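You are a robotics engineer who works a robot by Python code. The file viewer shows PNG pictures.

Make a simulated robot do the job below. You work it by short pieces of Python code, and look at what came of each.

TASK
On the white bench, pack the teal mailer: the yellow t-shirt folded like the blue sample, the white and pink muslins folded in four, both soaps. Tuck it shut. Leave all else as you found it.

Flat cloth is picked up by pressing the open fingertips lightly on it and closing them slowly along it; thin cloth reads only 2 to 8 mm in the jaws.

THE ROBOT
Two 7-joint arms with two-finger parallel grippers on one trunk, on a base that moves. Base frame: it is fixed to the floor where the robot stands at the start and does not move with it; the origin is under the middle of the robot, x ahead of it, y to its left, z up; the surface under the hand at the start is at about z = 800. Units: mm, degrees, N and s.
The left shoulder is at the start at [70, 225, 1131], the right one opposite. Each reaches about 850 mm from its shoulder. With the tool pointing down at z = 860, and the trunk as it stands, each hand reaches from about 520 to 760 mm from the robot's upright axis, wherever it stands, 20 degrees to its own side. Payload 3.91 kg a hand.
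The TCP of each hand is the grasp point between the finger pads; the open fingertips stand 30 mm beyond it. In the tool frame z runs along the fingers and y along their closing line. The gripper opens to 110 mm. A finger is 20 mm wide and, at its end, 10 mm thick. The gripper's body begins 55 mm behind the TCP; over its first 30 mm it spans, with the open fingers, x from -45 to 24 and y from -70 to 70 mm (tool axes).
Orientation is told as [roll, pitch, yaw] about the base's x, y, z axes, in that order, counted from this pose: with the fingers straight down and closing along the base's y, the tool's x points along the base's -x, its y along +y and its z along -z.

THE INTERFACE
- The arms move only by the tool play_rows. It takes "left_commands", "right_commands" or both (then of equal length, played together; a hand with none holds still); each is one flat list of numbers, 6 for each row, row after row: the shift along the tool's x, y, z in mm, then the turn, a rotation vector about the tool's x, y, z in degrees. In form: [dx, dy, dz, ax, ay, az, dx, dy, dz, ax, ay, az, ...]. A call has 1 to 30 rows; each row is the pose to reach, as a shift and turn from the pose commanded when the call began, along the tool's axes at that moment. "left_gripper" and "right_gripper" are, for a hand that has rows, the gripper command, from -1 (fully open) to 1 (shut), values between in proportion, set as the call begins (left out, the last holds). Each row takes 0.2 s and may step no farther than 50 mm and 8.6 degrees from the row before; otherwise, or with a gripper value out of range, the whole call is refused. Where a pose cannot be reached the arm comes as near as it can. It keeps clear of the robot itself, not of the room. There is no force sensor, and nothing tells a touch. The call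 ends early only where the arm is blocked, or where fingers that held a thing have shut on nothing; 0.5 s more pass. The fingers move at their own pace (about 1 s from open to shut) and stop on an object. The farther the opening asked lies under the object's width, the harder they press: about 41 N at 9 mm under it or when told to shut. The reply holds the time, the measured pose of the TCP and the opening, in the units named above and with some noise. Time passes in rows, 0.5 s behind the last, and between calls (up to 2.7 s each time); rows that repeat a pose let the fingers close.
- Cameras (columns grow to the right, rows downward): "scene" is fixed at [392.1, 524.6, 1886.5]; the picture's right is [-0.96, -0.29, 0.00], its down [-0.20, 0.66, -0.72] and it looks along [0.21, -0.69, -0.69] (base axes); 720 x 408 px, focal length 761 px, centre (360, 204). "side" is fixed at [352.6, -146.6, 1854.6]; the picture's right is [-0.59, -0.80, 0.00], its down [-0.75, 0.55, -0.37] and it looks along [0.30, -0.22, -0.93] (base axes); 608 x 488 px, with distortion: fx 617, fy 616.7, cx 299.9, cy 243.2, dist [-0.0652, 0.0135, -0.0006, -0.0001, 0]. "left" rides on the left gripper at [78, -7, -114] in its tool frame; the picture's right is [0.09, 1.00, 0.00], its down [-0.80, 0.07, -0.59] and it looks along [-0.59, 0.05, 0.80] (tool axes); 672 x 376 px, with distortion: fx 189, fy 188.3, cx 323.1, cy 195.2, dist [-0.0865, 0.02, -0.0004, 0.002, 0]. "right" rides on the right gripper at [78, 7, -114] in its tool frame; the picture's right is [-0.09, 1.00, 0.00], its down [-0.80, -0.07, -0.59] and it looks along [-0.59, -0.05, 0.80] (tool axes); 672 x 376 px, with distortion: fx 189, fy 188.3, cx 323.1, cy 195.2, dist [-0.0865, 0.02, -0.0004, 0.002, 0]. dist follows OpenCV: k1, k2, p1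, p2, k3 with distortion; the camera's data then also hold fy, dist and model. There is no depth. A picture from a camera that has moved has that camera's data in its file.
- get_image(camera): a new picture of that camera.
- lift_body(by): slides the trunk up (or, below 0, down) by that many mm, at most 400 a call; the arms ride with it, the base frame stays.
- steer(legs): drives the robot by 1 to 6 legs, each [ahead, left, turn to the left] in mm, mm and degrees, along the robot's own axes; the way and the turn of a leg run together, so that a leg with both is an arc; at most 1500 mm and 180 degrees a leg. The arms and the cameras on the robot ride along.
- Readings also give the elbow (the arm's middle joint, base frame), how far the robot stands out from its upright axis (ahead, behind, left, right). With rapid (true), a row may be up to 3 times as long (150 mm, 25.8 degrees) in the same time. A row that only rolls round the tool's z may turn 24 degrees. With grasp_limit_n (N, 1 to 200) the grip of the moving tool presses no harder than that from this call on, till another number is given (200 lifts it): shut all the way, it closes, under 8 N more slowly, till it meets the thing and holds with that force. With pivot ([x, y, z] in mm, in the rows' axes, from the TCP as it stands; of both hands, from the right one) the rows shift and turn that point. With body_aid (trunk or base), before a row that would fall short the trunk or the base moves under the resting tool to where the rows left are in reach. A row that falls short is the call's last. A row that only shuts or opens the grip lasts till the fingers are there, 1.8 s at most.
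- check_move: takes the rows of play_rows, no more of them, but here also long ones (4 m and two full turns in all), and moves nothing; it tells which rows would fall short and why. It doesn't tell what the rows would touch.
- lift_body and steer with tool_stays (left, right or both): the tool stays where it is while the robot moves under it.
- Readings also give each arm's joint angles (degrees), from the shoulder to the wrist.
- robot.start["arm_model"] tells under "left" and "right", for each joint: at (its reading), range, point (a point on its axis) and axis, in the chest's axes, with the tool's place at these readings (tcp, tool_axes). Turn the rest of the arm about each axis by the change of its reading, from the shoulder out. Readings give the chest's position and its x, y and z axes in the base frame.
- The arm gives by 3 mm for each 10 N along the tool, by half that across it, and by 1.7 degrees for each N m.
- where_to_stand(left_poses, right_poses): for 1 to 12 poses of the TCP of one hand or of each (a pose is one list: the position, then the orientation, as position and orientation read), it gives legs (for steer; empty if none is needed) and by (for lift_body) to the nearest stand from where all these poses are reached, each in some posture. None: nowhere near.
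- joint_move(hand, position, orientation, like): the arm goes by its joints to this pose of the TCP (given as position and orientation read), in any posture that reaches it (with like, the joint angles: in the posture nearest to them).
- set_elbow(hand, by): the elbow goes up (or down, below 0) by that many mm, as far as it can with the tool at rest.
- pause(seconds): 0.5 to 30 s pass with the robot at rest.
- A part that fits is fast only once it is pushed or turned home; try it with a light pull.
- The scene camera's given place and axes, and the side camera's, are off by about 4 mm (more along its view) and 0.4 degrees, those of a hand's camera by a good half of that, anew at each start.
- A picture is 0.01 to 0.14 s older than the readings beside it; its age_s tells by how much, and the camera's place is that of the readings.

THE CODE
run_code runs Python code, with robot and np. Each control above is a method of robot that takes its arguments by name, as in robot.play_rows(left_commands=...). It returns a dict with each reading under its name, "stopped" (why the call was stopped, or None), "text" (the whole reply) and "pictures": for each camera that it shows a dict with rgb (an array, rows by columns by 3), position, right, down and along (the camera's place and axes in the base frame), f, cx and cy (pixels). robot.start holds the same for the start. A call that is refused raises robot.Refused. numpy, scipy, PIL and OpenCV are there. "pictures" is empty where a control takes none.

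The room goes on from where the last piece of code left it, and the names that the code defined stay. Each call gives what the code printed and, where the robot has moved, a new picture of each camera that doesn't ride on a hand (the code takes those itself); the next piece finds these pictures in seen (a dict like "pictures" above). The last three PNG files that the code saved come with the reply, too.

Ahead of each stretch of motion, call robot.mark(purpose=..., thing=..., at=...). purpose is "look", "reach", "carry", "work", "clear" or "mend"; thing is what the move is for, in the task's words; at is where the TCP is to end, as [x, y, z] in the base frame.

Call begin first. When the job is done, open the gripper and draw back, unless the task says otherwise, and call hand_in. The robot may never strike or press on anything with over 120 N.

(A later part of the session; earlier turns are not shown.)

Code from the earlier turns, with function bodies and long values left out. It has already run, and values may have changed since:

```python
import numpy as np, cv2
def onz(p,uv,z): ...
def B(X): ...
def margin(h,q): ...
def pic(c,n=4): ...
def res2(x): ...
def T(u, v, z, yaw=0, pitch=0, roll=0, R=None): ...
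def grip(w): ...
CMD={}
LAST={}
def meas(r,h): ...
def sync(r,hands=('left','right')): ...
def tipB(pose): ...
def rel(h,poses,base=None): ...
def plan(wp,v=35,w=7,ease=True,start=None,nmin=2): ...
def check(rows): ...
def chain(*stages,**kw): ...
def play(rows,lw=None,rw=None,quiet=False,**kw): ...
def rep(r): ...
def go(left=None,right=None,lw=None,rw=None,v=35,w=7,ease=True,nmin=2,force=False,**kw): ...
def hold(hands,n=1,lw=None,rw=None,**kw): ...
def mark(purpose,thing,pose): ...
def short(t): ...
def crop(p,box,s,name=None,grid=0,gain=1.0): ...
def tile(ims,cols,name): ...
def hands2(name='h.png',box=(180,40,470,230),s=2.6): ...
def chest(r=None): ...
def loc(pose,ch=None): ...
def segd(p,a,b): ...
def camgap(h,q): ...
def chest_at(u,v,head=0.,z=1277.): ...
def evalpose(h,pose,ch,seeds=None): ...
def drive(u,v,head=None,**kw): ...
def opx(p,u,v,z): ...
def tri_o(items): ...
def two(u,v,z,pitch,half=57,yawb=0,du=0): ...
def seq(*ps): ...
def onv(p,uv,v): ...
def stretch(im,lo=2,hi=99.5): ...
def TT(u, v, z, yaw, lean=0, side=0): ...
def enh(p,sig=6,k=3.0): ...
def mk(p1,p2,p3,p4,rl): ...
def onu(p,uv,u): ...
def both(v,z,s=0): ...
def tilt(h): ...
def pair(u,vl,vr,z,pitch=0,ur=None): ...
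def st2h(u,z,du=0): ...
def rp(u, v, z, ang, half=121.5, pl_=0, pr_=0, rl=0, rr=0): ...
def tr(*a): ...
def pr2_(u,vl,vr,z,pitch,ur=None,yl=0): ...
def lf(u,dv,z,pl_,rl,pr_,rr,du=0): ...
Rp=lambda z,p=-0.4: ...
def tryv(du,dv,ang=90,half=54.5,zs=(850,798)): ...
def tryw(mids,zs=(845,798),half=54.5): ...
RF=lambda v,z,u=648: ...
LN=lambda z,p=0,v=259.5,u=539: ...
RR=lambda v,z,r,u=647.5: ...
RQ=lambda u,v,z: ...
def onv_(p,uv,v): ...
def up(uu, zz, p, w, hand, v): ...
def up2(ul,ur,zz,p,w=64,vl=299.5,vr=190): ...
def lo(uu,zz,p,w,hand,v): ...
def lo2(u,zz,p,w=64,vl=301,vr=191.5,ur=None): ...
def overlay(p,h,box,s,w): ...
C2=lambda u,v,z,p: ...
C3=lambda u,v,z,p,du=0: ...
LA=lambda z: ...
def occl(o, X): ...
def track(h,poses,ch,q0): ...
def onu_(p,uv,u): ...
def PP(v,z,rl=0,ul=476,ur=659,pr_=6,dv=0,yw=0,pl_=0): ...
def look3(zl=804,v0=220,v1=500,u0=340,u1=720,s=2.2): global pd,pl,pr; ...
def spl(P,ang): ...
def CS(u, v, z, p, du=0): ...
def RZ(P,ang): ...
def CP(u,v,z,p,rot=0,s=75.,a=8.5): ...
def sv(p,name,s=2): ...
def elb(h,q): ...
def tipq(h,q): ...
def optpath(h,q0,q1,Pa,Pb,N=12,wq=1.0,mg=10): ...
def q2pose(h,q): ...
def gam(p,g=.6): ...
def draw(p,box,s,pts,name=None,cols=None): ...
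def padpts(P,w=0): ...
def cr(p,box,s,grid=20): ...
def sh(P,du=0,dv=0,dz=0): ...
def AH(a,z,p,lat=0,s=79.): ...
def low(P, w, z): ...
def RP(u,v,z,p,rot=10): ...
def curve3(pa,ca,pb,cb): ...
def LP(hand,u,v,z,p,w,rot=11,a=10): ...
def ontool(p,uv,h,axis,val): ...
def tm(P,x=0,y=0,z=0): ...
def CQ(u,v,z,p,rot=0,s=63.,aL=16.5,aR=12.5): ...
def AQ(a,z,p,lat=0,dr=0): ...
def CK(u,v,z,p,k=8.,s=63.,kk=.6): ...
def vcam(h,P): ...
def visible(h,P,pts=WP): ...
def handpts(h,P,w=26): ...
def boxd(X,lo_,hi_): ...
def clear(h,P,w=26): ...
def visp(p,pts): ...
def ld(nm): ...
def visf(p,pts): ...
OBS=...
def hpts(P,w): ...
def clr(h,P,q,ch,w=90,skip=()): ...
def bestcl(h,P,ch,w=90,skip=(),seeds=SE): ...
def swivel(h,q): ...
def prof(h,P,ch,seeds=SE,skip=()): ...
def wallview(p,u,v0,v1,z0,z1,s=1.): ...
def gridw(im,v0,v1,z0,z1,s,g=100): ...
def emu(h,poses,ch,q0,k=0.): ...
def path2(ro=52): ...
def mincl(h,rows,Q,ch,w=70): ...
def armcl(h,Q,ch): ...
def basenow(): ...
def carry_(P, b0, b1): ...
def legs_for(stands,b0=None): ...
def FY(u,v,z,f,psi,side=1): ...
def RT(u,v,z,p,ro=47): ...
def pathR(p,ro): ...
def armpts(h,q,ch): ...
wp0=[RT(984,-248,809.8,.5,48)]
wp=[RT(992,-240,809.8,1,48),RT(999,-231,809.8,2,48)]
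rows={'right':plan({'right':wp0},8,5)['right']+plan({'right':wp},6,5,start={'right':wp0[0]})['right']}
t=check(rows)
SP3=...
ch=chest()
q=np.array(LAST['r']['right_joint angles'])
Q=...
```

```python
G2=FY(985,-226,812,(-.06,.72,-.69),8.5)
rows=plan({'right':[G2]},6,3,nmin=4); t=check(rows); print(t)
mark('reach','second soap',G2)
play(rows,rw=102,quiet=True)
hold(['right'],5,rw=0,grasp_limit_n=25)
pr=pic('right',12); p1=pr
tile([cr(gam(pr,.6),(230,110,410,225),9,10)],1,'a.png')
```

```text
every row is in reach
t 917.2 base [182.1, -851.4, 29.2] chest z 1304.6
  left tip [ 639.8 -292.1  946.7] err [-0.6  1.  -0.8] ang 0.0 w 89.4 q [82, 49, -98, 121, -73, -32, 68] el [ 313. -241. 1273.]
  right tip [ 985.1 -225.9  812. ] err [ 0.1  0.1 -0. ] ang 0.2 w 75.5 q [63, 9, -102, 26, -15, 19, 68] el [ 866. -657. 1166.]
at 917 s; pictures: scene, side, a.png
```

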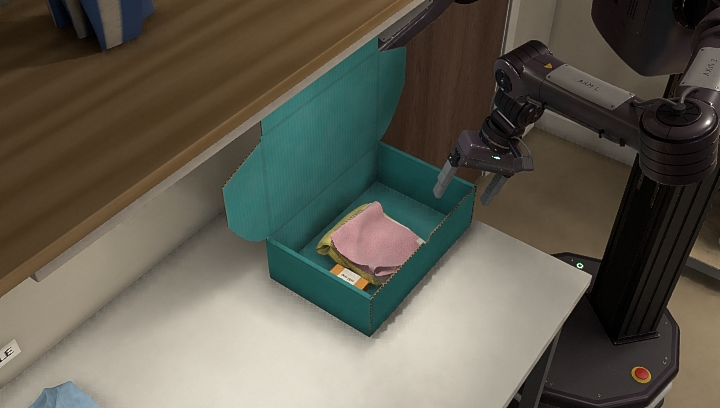

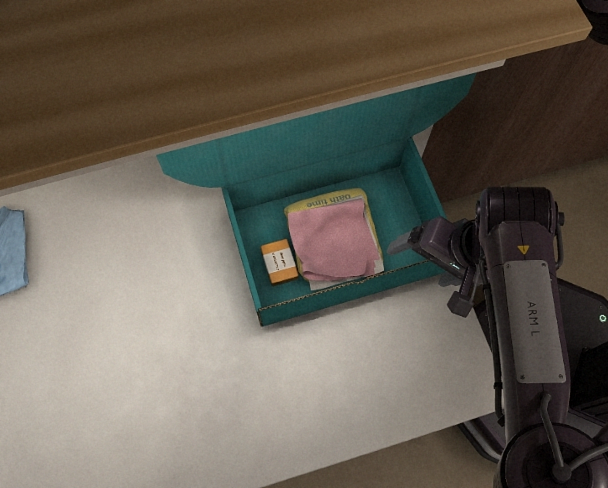

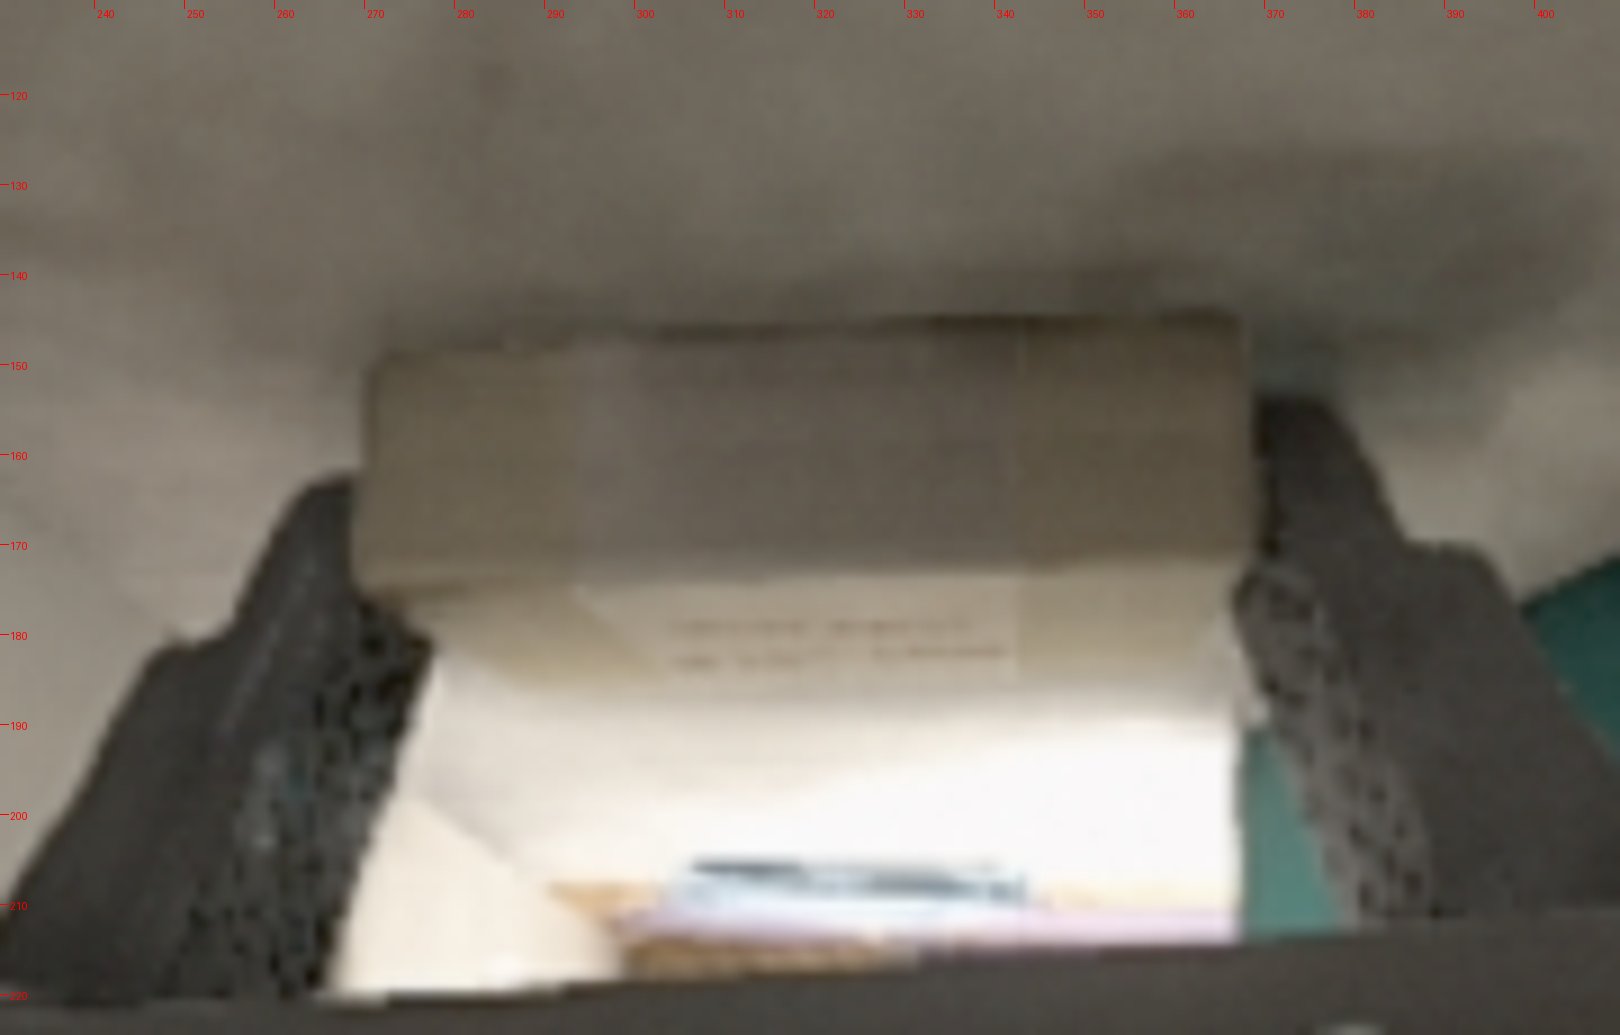

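```python
out=[FY(985,-240,826,(-.04,.72,-.69),6),RT(985,-330,835,1,48),RT(980,-415,855,5,48),RT(945,-495,890,12,48)]
rnd=[RT(850,-535,935,14,42),RT(770,-460,965,6,28),RT(765,-335,955,0,14),RT(765,-312,880,0,11)]
PL2=[RT(765,-310,827.5,0,11)]
Lw=sh(CMD['left'],-85,130,45)
rowsR=plan({'right':out+rnd+PL2},28,6)['right']; ch=chest(); Q=emu('right',rowsR,ch,LAST['r']['right_joint angles'],.02)
for P,(q,e) in list(zip(rowsR,Q))[::2]:
    print(tipB(P).round(),clr('right',P,q,ch,76),round(margin('right',q).min()),round(swivel('right',q)),round(e))
rowsL=plan({'left':[Lw]},28,6,nmin=14)['left']; rowsL+= [Lw]*(len(rowsR)-len(rowsL))
print(check({'right':rowsR,'left':rowsL}),len(rowsR))
```

```text
[ 985. -232.  820.] (25, 'wall-hand') 30 99 0
[ 985. -279.  831.] (27, 'lid-hand') 51 96 0
[ 985. -336.  836.] (23, 'hinge-arm') 53 97 0
[ 982. -391.  848.] (20, 'wing2-hand') 53 99 0
[ 974. -442.  864.] (23, 'wing-hand') 46 103 0
[ 950. -489.  886.] (46, 'wing-hand') 33 106 0
[ 912. -517.  908.] (73, 'wing-hand') 21 107 0
[ 861. -534.  930.] (85, 'wall-arm') 10 104 0
[ 815. -520.  949.] (74, 'wall-arm') 6 92 0
[ 775. -476.  964.] (47, 'wing-hand') 14 77 0
[ 768. -426.  964.] (45, 'wing-hand') 5 74 0
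[ 766. -366.  960.] (43, 'lid-hand') 2 73 0
[ 765. -329.  949.] (28, 'lid-arm') 3 73 0
[ 765. -313.  890.] (14, 'box-hand') 10 75 0
[ 765. -310.  837.] (0, 'box-hand') 17 76 0
every row is in reach 30
at 917 s; pictures: scene, side
```

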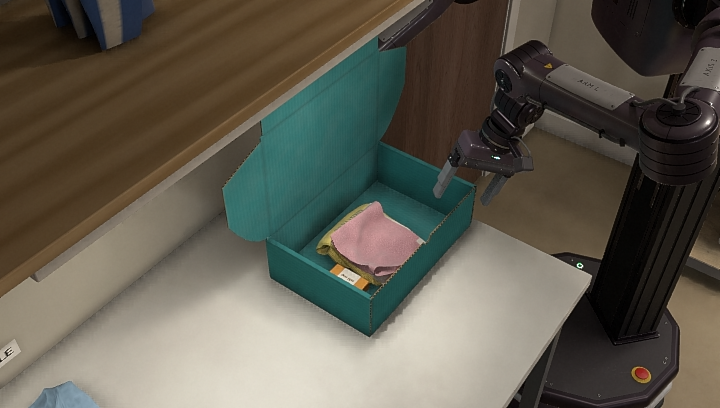

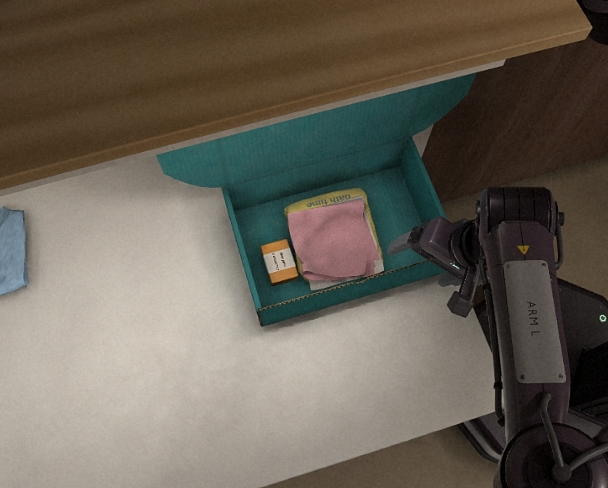

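```python
rnd=[RT(862,-522,915,14,46),RT(785,-460,940,5,39),RT(766,-345,945,0,27),RT(764,-314,885,0,15)]
PL2=[RT(764,-310,827.5,0,11)]
rowsR=plan({'right':out+rnd+PL2},28,6)['right']; Q=emu('right',rowsR,ch,LAST['r']['right_joint angles'],.02)
for P,(q,e) in list(zip(rowsR,Q))[12::2]:
    print(tipB(P).round(),clr('right',P,q,ch,76),q.round().tolist(),round(swivel('right',q)),round(e))
mark('carry','second soap',PL2[0])
go(right=out[:2],v=[12,24])
pr=pic('right',8)
tile([cr(gam(p1,.6),(230,110,410,225),5,10),cr(gam(pr,.6),(230,110,410,225),5,10)],2,'a.png')
```

```text
[ 907. -513.  903.] (75, 'wing-hand') [48.0, 74.0, -95.0, 122.0, 4.0, -31.0, 60.0] 107 0
[ 854. -521.  918.] (79, 'wing-hand') [45.0, 74.0, -96.0, 131.0, 8.0, -40.0, 56.0] 105 0
[ 805. -489.  934.] (50, 'wing-hand') [49.0, 66.0, -89.0, 133.0, -14.0, -46.0, 72.0] 92 0
[ 780. -444.  941.] (33, 'wing-hand') [54.0, 52.0, -81.0, 126.0, -42.0, -44.0, 94.0] 81 0
[ 770. -386.  944.] (39, 'wing-hand') [59.0, 37.0, -77.0, 112.0, -59.0, -39.0, 104.0] 74 0
[ 766. -340.  943.] (41, 'lid-hand') [64.0, 25.0, -76.0, 97.0, -68.0, -33.0, 106.0] 71 0
[ 764. -315.  890.] (12, 'box-hand') [66.0, 12.0, -80.0, 75.0, -71.0, -29.0, 102.0] 72 0
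[ 764. -310.  837.] (0, 'box-hand') [64.0, 5.0, -83.0, 62.0, -68.0, -27.0, 96.0] 73 0
t 919.8 base [182.1, -851.4, 29.2] chest z 1305.1
  left tip [ 640.4 -292.4  946.8] err [ 0.1  0.7 -0.7] ang 0.0 w 89.4 q [82, 49, -98, 120, -72, -32, 68] el [ 313. -241. 1273.]
  right tip [ 985.2 -329.5  833.8] err [ 0.2  0.5 -1.2] ang 0.2 w 75.5 q [62, 39, -100, 71, -10, -1, 74] el [ 943. -790. 1188.]
at 920 s; pictures: scene, side, a.png
```

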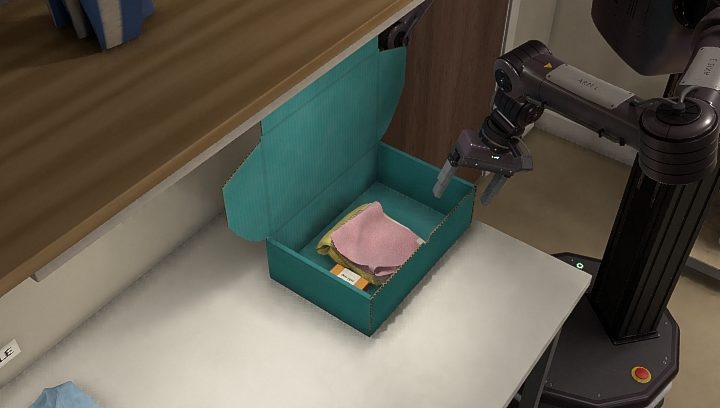

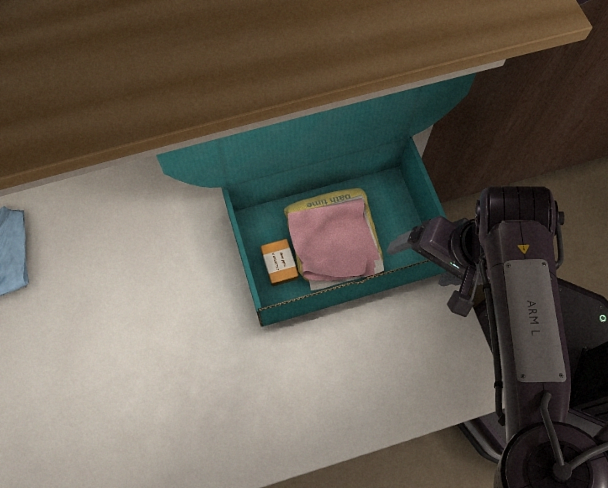

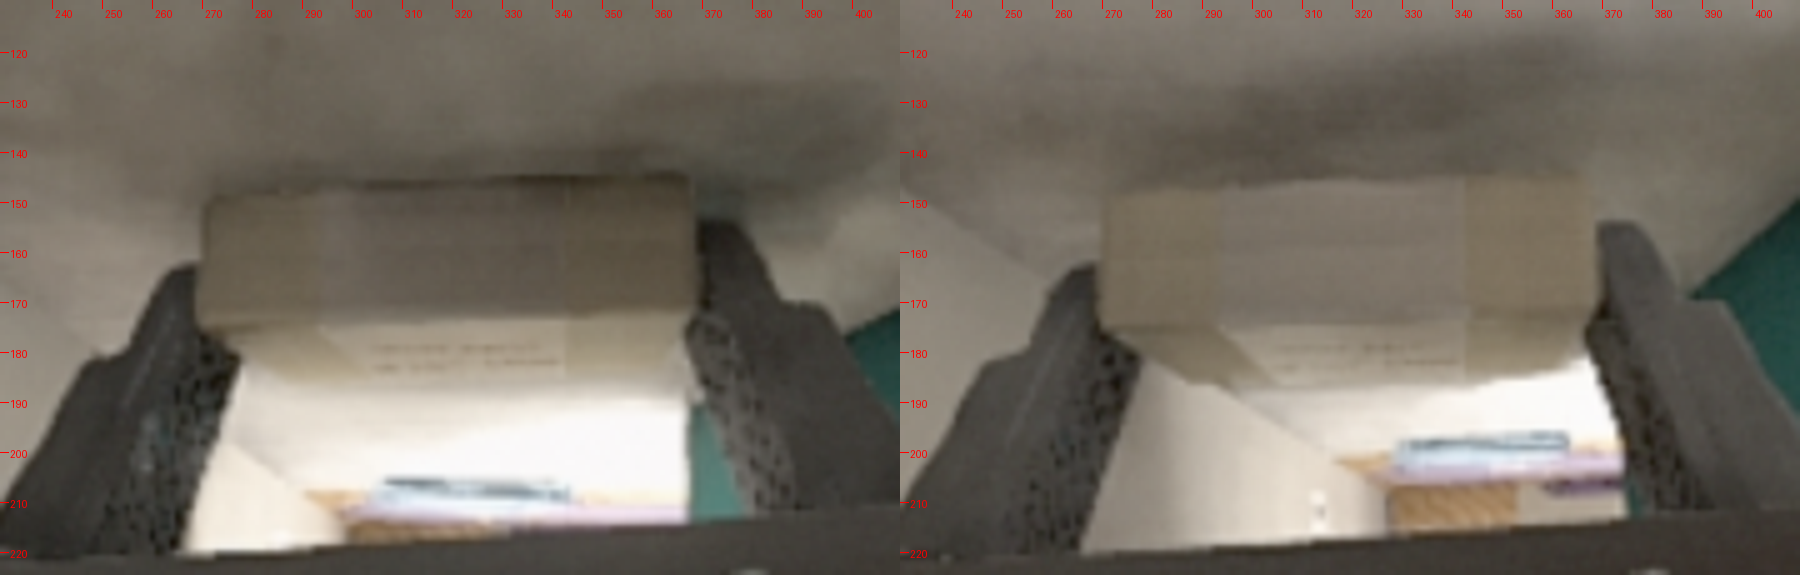

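```python
rowsR=plan({'right':out[2:]+rnd},26,5.5)['right']
rowsL=plan({'left':[Lw]},28,6,nmin=12)['left']; rowsL+= [Lw]*(len(rowsR)-len(rowsL))
rows={'right':rowsR,'left':rowsL}; t=check(rows); print(t,len(rowsR))
if 'every row' in t:
    play(rows)
    pr=pic('right',8); pl=pic('left',8); pd=pic('side',4)
    tile([sv(gam(pl,.8),None,1.45),sv(gam(pr,.8),None,1.45)],2,'a.png')
    print(clr('right',CMD['right'],np.array(LAST['r']['right_joint angles']),chest(),76))
```

```text
every row is in reach 24
t 925.8 base [182.1, -851.4, 29.2] chest z 1305.7
  left tip [ 555.1 -162.6  991.4] err [-0.3  0.4 -1.1] ang 0.1 w 89.4 q [85, 73, -92, 116, -68, -19, 39] el [ 194. -273. 1296.]
  right tip [ 763.3 -313.9  884.5] err [-0.7  0.1 -0.5] ang 0.2 w 75.3 q [72, 11, -91, 76, -66, -21, 107] el [ 887. -650. 1215.]
(7, 'box-hand')
at 926 s; pictures: scene, side, a.png
```

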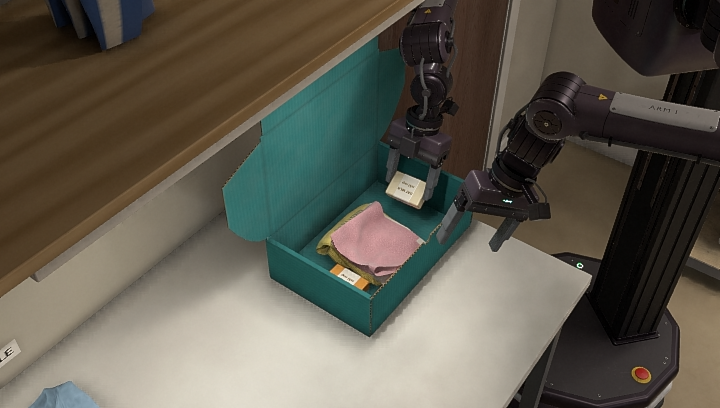

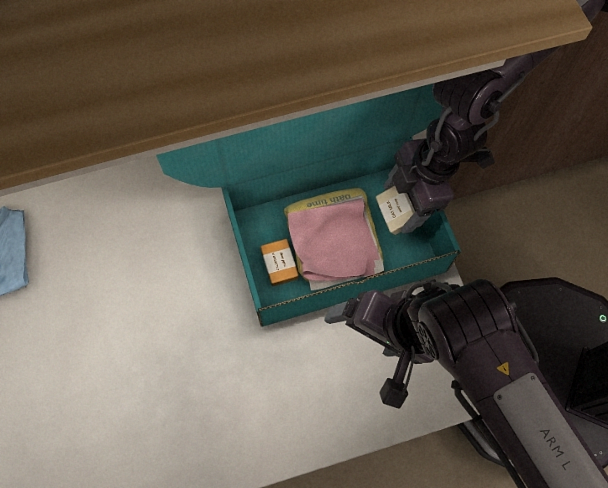

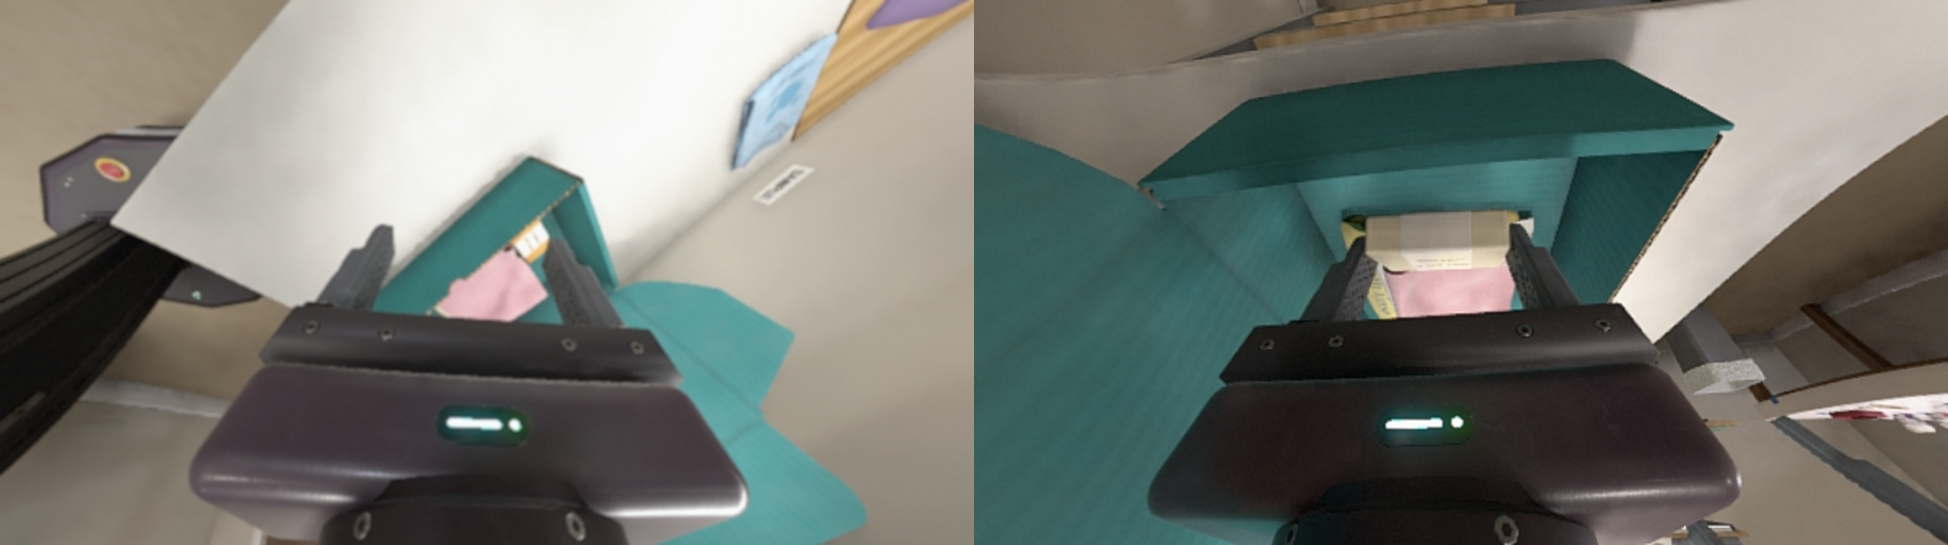

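```python
ps={c:pic(c,3) for c in ('scene','side','left','right')}
tile([sv(gam(ps['scene'],.8),None,1.35),sv(gam(ps['side'],.8),None,1.35),sv(gam(ps['left'],.8),None,1.4),sv(gam(ps['right'],.8),None,1.4)],2,'a.png')
print(basenow()); print(tipB(CMD['right']),tipB(CMD['left']))
print(LAST['r']['text'])
print(OBS)
```

```text
(np.float64(455.8581754795182), np.float64(-741.778736449411), 48.7)
[ 764. -314.  885.] [ 555.36066059 -163.04763788  992.50431042]
t: 925.8
left_position: [459.0, -344.0, 1019.2]
left_orientation: [22.2, -0.2, -60.9]
left_gripper_width: 89.4
left_joint angles: [85.3, 72.8, -91.9, 115.7, -67.5, -18.8, 39.4]
left_elbow: [92.0, -322.0, 1296.1]
right_position: [612.1, -558.0, 913.5]
right_orientation: [-0.1, -15.1, 70.7]
right_gripper_width: 75.3
right_joint angles: [72.3, 11.1, -90.9, 76.0, -66.3, -21.2, 107.4]
right_elbow: [619.0, -909.0, 1215.0]
left joints allow a turn about the tool's z of: [210.0, -130.0]
right joints allow a turn about the tool's z of: [120.0, -320.0]
trunk travel left (down, up): [-800.0, 140.0]
robot x, y, heading: [182.1, -851.4, 29.2]
stands out: [560.0, 260.0, 580.0, 330.0]
chest position: [185.6, -846.0, 1305.7]
chest axes: [[0.8748, 0.4845, -0.0042], [-0.4845, 0.8748, -0.0016], [0.0029, 0.0034, 1.0]]
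{'box': ([652, -384, 800], [885, -32, 904]), 'lid': ([877, -373, 903], [887, -45, 1212]), 'wing': ([877, -466, 970], [887, 49, 1122]), 'bench': ([399, -401, 775], [1090, 510, 800]), 'shelf': ([685, -600, 1360], [1090, 900, 1450]), 'wall': ([1088, -3000, 0], [1200, 3000, 3000]), 'switch': ([1065, -325, 1150], [1090, -225, 1240]), 'bracket': ([1070, -405, 1195], [1090, -380, 1365]), 'handle': ([1020, -1380, 930], [1090, -1130, 1130]), 'frame': ([1068, -592, 0], [1090, -522, 2100]), 'wing2': ([877, -432, 905], [887, 15, 970]), 'hinge': ([1061, -592, 995], [1090, -572, 1105])}
at 926 s; pictures: a.png
```

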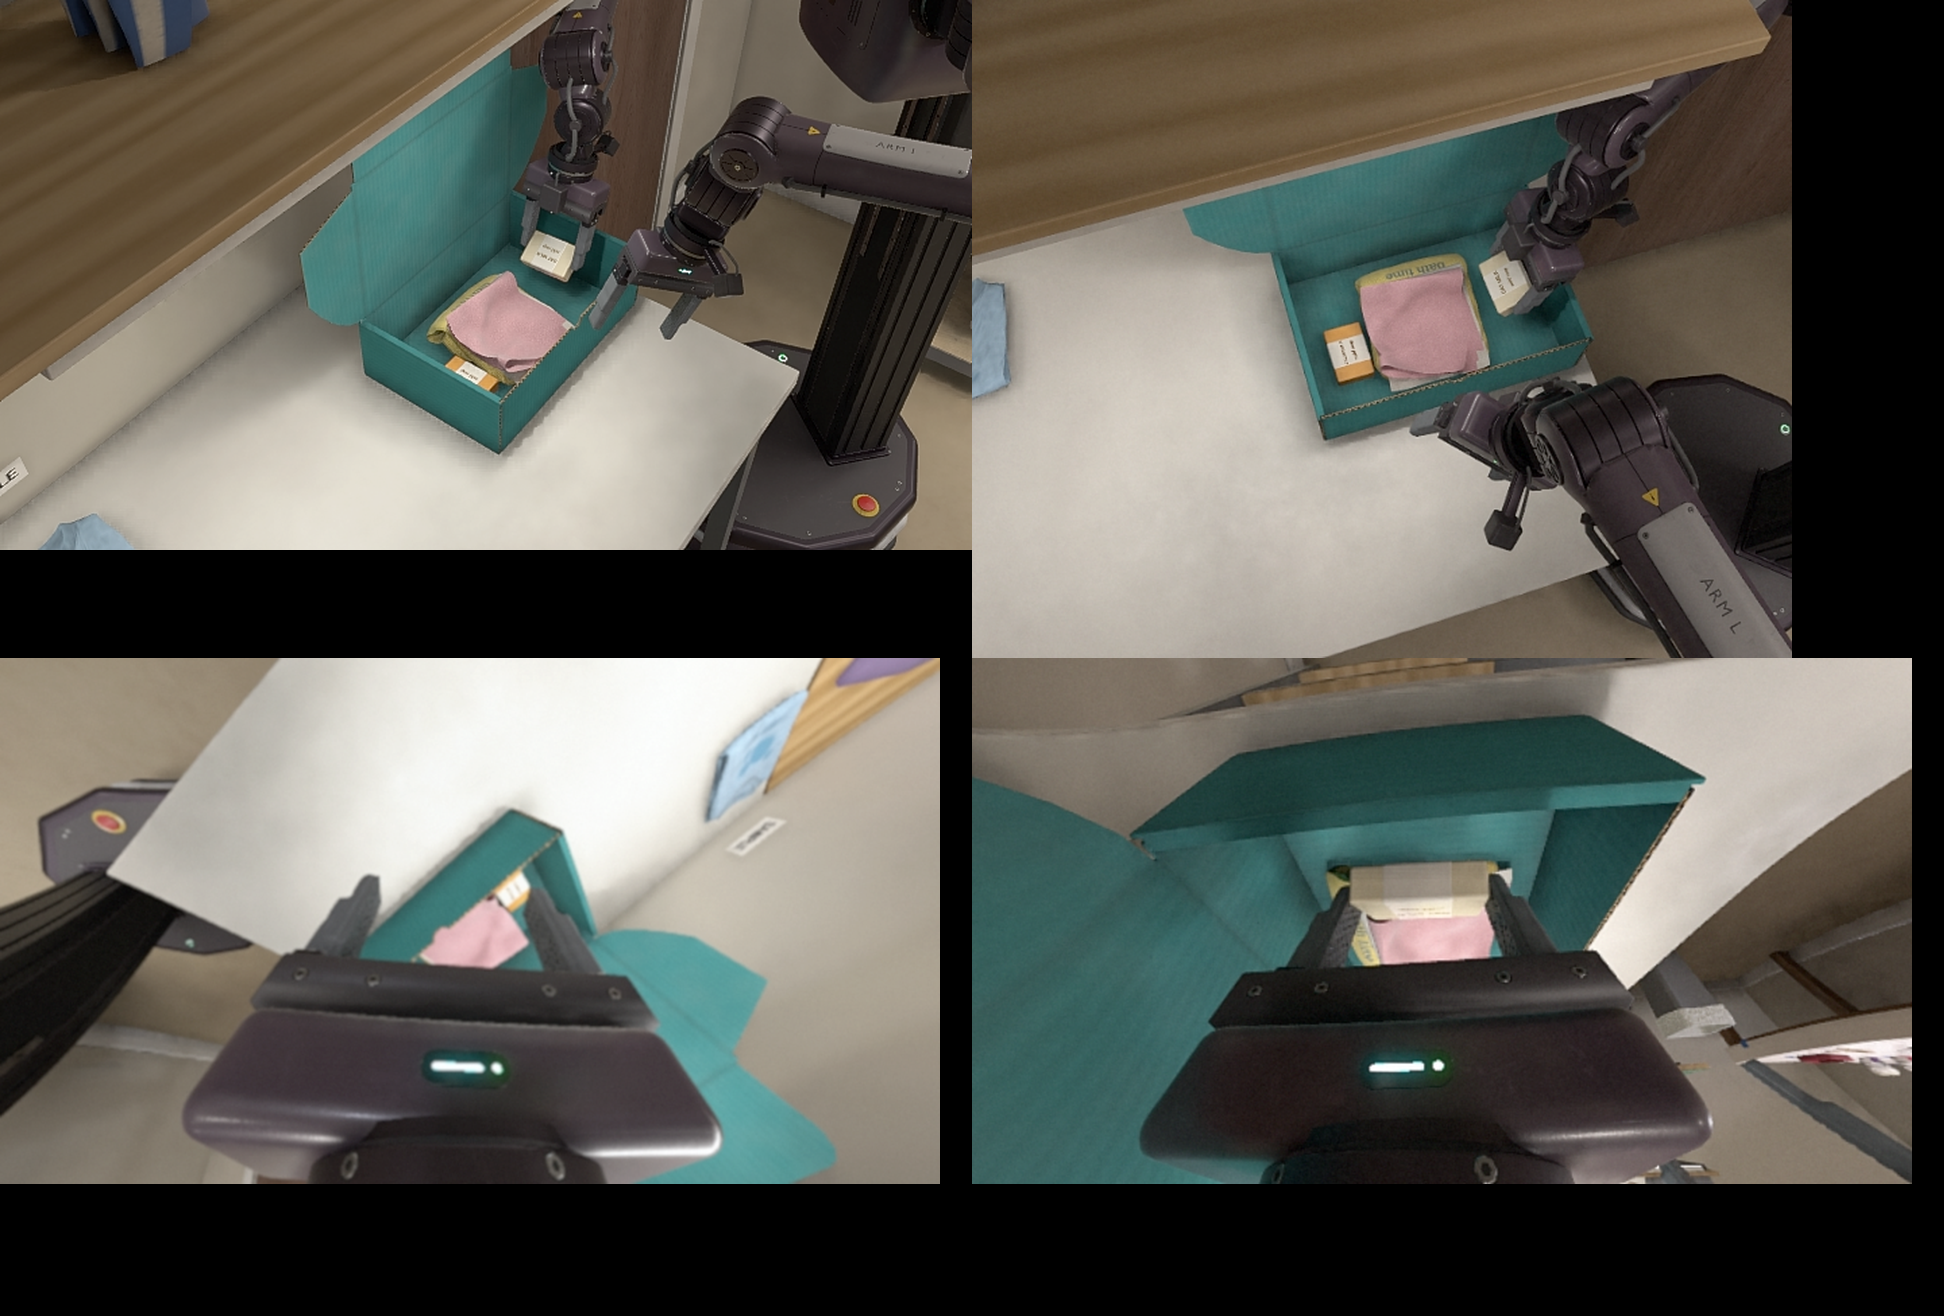

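```python
P1=RT(764,-313,855,0,13); P2=RT(764,-310,827.5,0,11)
rows=plan({'right':[P1,P2]},v=16,w=3)
print(check(rows))
mark('carry','soap',P2)
play(rows)
ps={c:pic(c,3) for c in ('scene','side','right')}
tile([cr(gam(ps['scene'],.8),(340,130,500,290),5,grid=None) if False else sv(gam(ps['scene'],.8),None,1.35),sv(gam(ps['side'],.8),None,1.35),sv(gam(ps['right'],.7),None,1.4),cr(gam(ps['side'],.8),(340,160,460,260),6)],2,'a.png')
```

```text
every row is in reach
t 927.5 base [182.1, -851.4, 29.2] chest z 1305.8
  left tip [ 555.  -163.   991.5] err [-0.4  0.1 -1. ] ang 0.1 w 89.4 q [85, 73, -92, 116, -68, -19, 40] el [ 194. -273. 1296.]
  right tip [ 762.9 -309.6  827.4] err [-1.1  0.4 -0.1] ang 0.3 w 74.8 q [68, 5, -94, 62, -63, -19, 101] el [ 858. -632. 1193.]
at 927 s; pictures: scene, side, a.png
```

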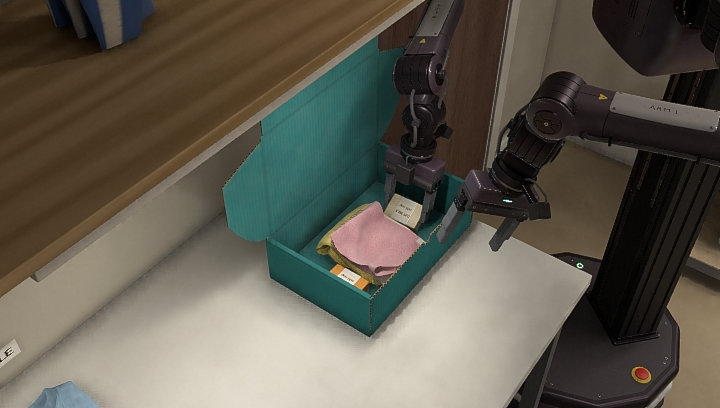

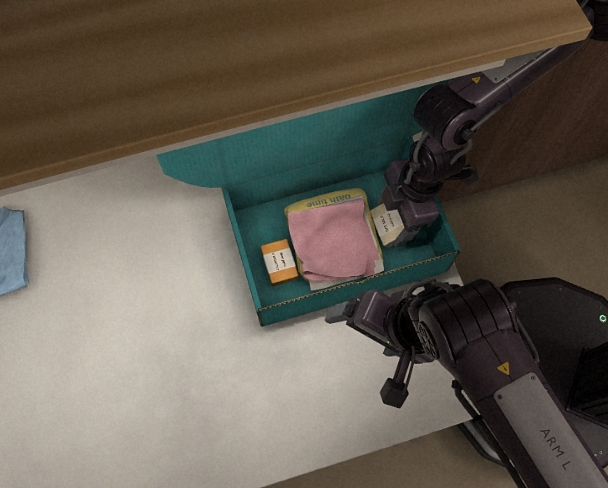

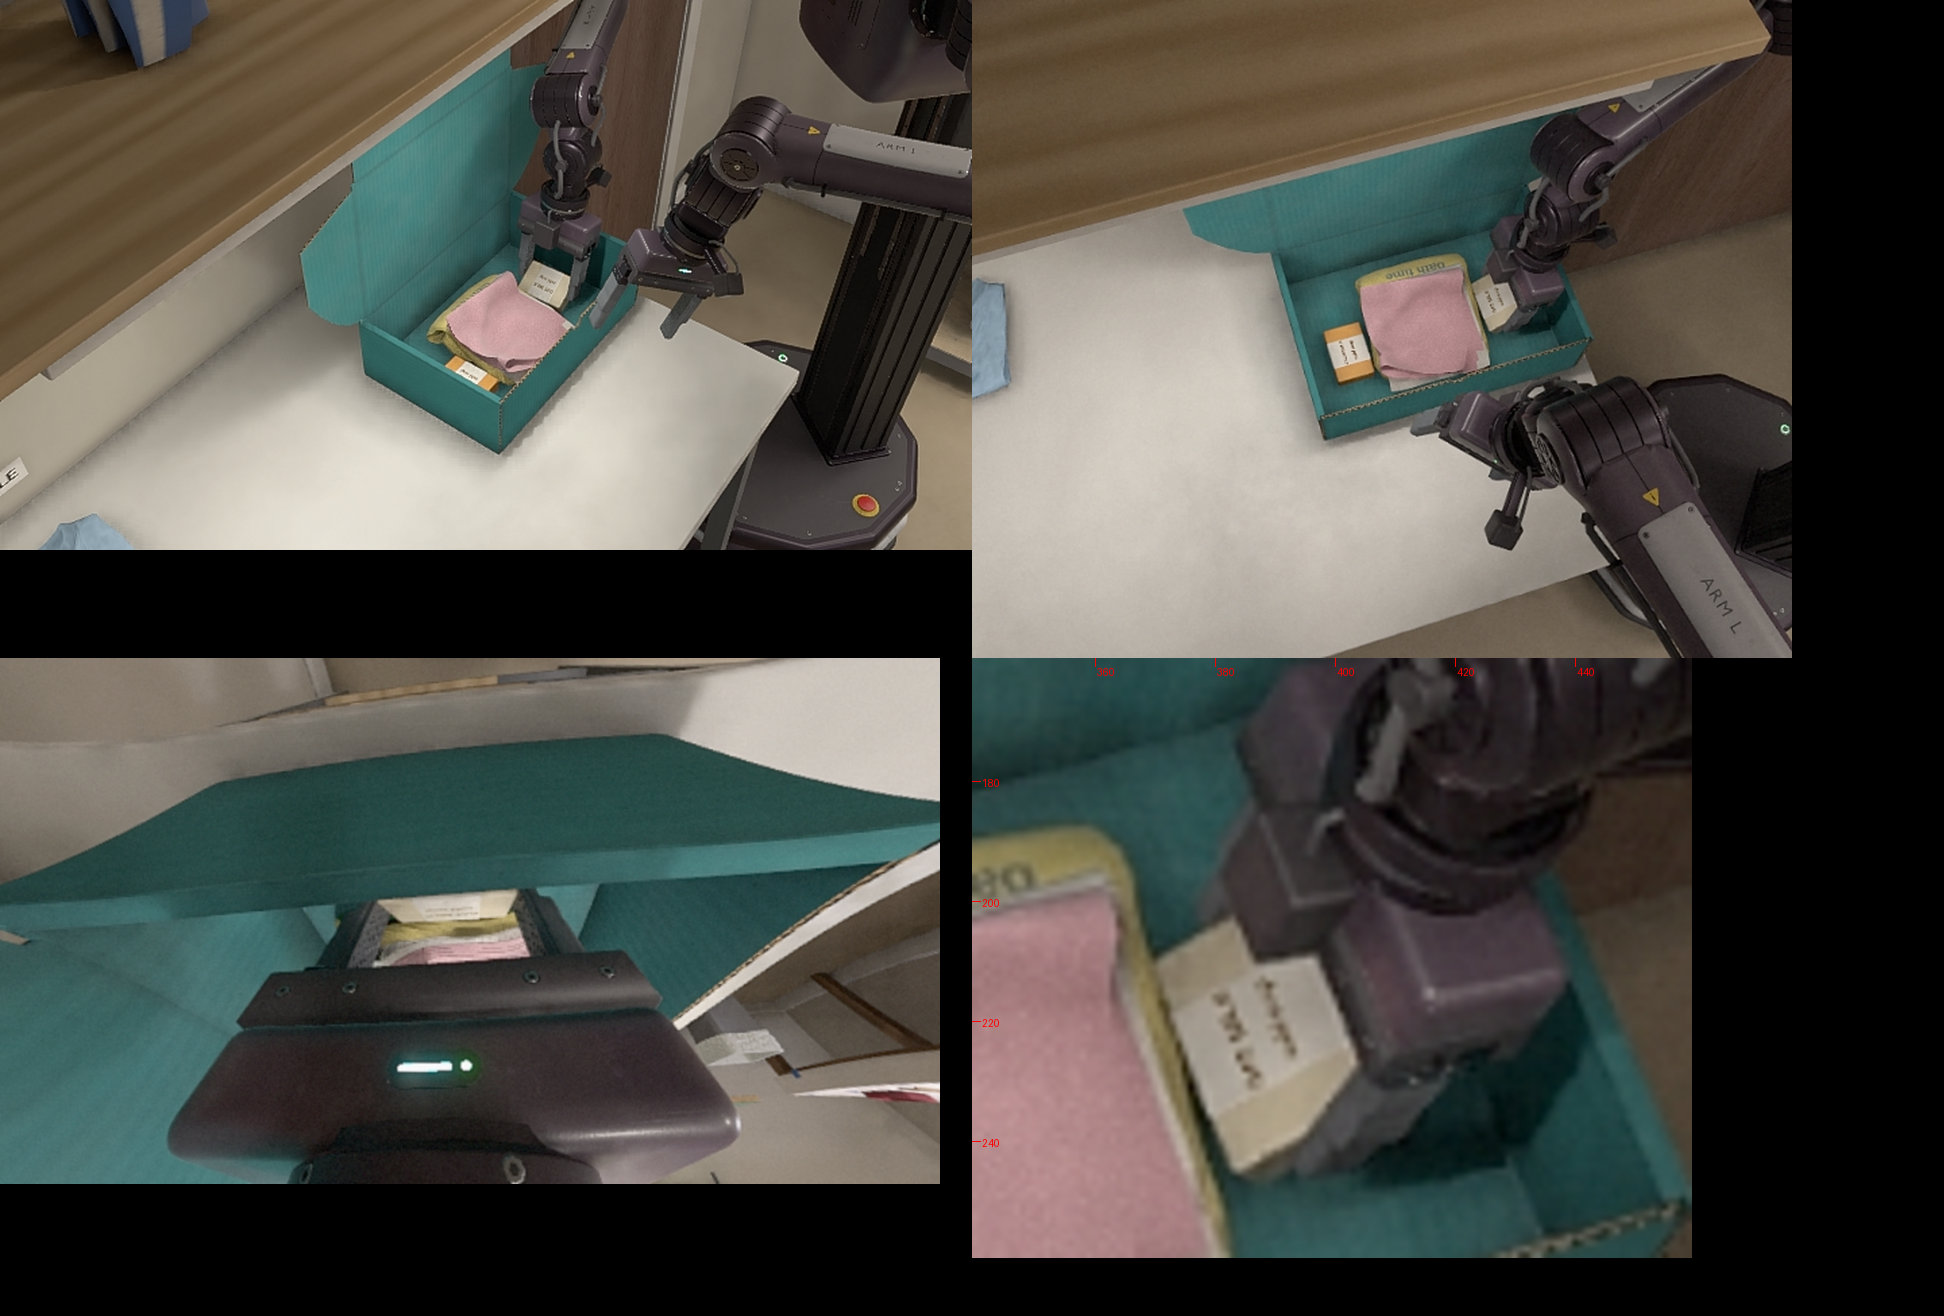

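```python
P3=RT(764,-315,823,0,10.7); P4=RT(764,-319,818.5,0,10.3); P5=RT(764,-321.5,814.5,0,10)
rows=plan({'right':[P3,P4,P5]},v=3.2,w=2,nmin=6)
print(check(rows))
mark('carry','soap',P5)
play(rows,rw=0,grasp_limit_n=8) if False else None
import inspect
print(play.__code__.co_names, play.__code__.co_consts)
print(rows)
```

```text
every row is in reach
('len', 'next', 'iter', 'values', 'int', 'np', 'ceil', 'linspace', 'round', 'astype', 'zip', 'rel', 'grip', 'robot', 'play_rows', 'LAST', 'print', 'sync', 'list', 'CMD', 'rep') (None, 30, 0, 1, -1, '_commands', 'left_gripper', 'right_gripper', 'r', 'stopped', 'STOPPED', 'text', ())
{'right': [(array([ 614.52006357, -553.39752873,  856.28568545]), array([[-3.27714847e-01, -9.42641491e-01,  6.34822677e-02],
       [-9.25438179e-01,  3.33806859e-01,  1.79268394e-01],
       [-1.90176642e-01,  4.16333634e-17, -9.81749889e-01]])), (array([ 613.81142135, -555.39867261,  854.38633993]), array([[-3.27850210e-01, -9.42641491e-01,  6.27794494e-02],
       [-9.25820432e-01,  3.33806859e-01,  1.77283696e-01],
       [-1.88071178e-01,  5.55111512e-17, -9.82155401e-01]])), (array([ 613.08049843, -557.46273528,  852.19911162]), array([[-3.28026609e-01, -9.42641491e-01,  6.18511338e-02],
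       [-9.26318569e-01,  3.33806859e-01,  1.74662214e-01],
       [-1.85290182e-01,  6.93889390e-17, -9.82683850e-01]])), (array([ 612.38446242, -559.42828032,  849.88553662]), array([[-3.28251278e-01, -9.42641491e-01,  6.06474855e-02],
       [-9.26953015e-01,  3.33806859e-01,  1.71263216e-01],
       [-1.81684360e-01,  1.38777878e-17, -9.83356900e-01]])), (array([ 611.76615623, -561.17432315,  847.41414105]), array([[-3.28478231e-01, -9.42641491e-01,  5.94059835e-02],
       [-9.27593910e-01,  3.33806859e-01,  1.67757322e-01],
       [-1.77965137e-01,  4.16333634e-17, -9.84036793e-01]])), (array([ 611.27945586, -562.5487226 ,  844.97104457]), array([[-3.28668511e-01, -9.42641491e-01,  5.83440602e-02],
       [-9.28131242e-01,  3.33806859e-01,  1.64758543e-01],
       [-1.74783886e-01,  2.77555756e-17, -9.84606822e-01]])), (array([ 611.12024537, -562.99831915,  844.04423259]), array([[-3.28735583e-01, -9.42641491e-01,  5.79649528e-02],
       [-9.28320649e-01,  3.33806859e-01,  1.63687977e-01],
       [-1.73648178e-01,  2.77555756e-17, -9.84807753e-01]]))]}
at 927 s; pictures: scene, side
```

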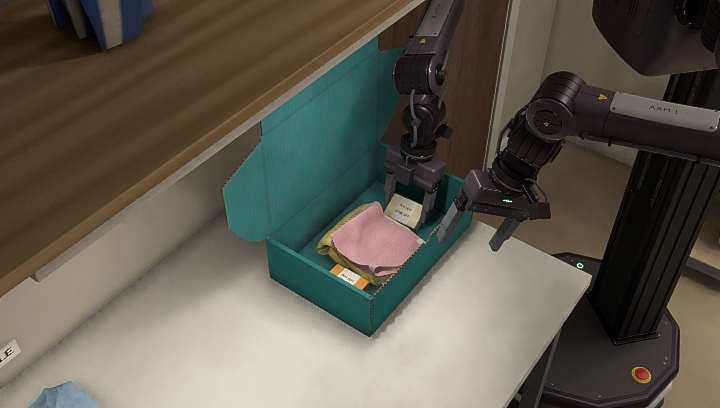

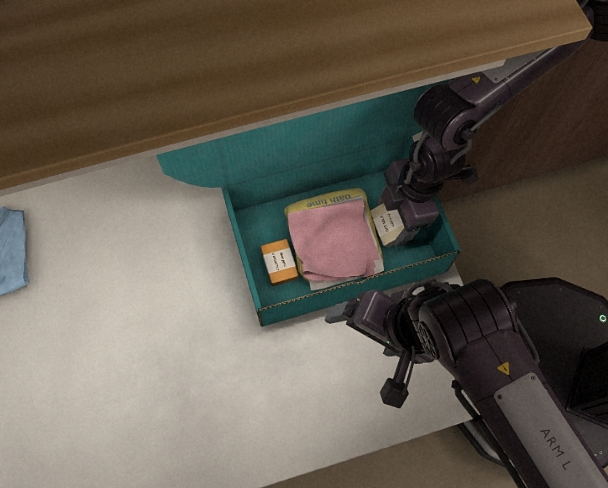

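```python
mark('carry','soap',P5)
play(rows,rw=0,grasp_limit_n=8)
ps={c:pic(c,3) for c in ('scene','side','right')}
tile([cr(gam(ps['scene'],.8),(340,150,460,250),6),cr(gam(ps['side'],.8),(340,160,460,260),6),sv(gam(ps['right'],.7),None,1.4)],2,'a.png')
```

```text
t 929.1 base [182.1, -851.4, 29.2] chest z 1305.7
  left tip [ 555.  -162.7  991.2] err [-0.4  0.3 -1.3] ang 0.1 w 89.4 q [85, 73, -92, 116, -68, -19, 39] el [ 195. -272. 1296.]
  right tip [ 763.5 -320.6  815.4] err [-0.5  0.9  0.9] ang 0.2 w 74.8 q [67, 5, -94, 62, -63, -19, 101] el [ 858. -635. 1188.]
at 929 s; pictures: scene, side, a.png
```

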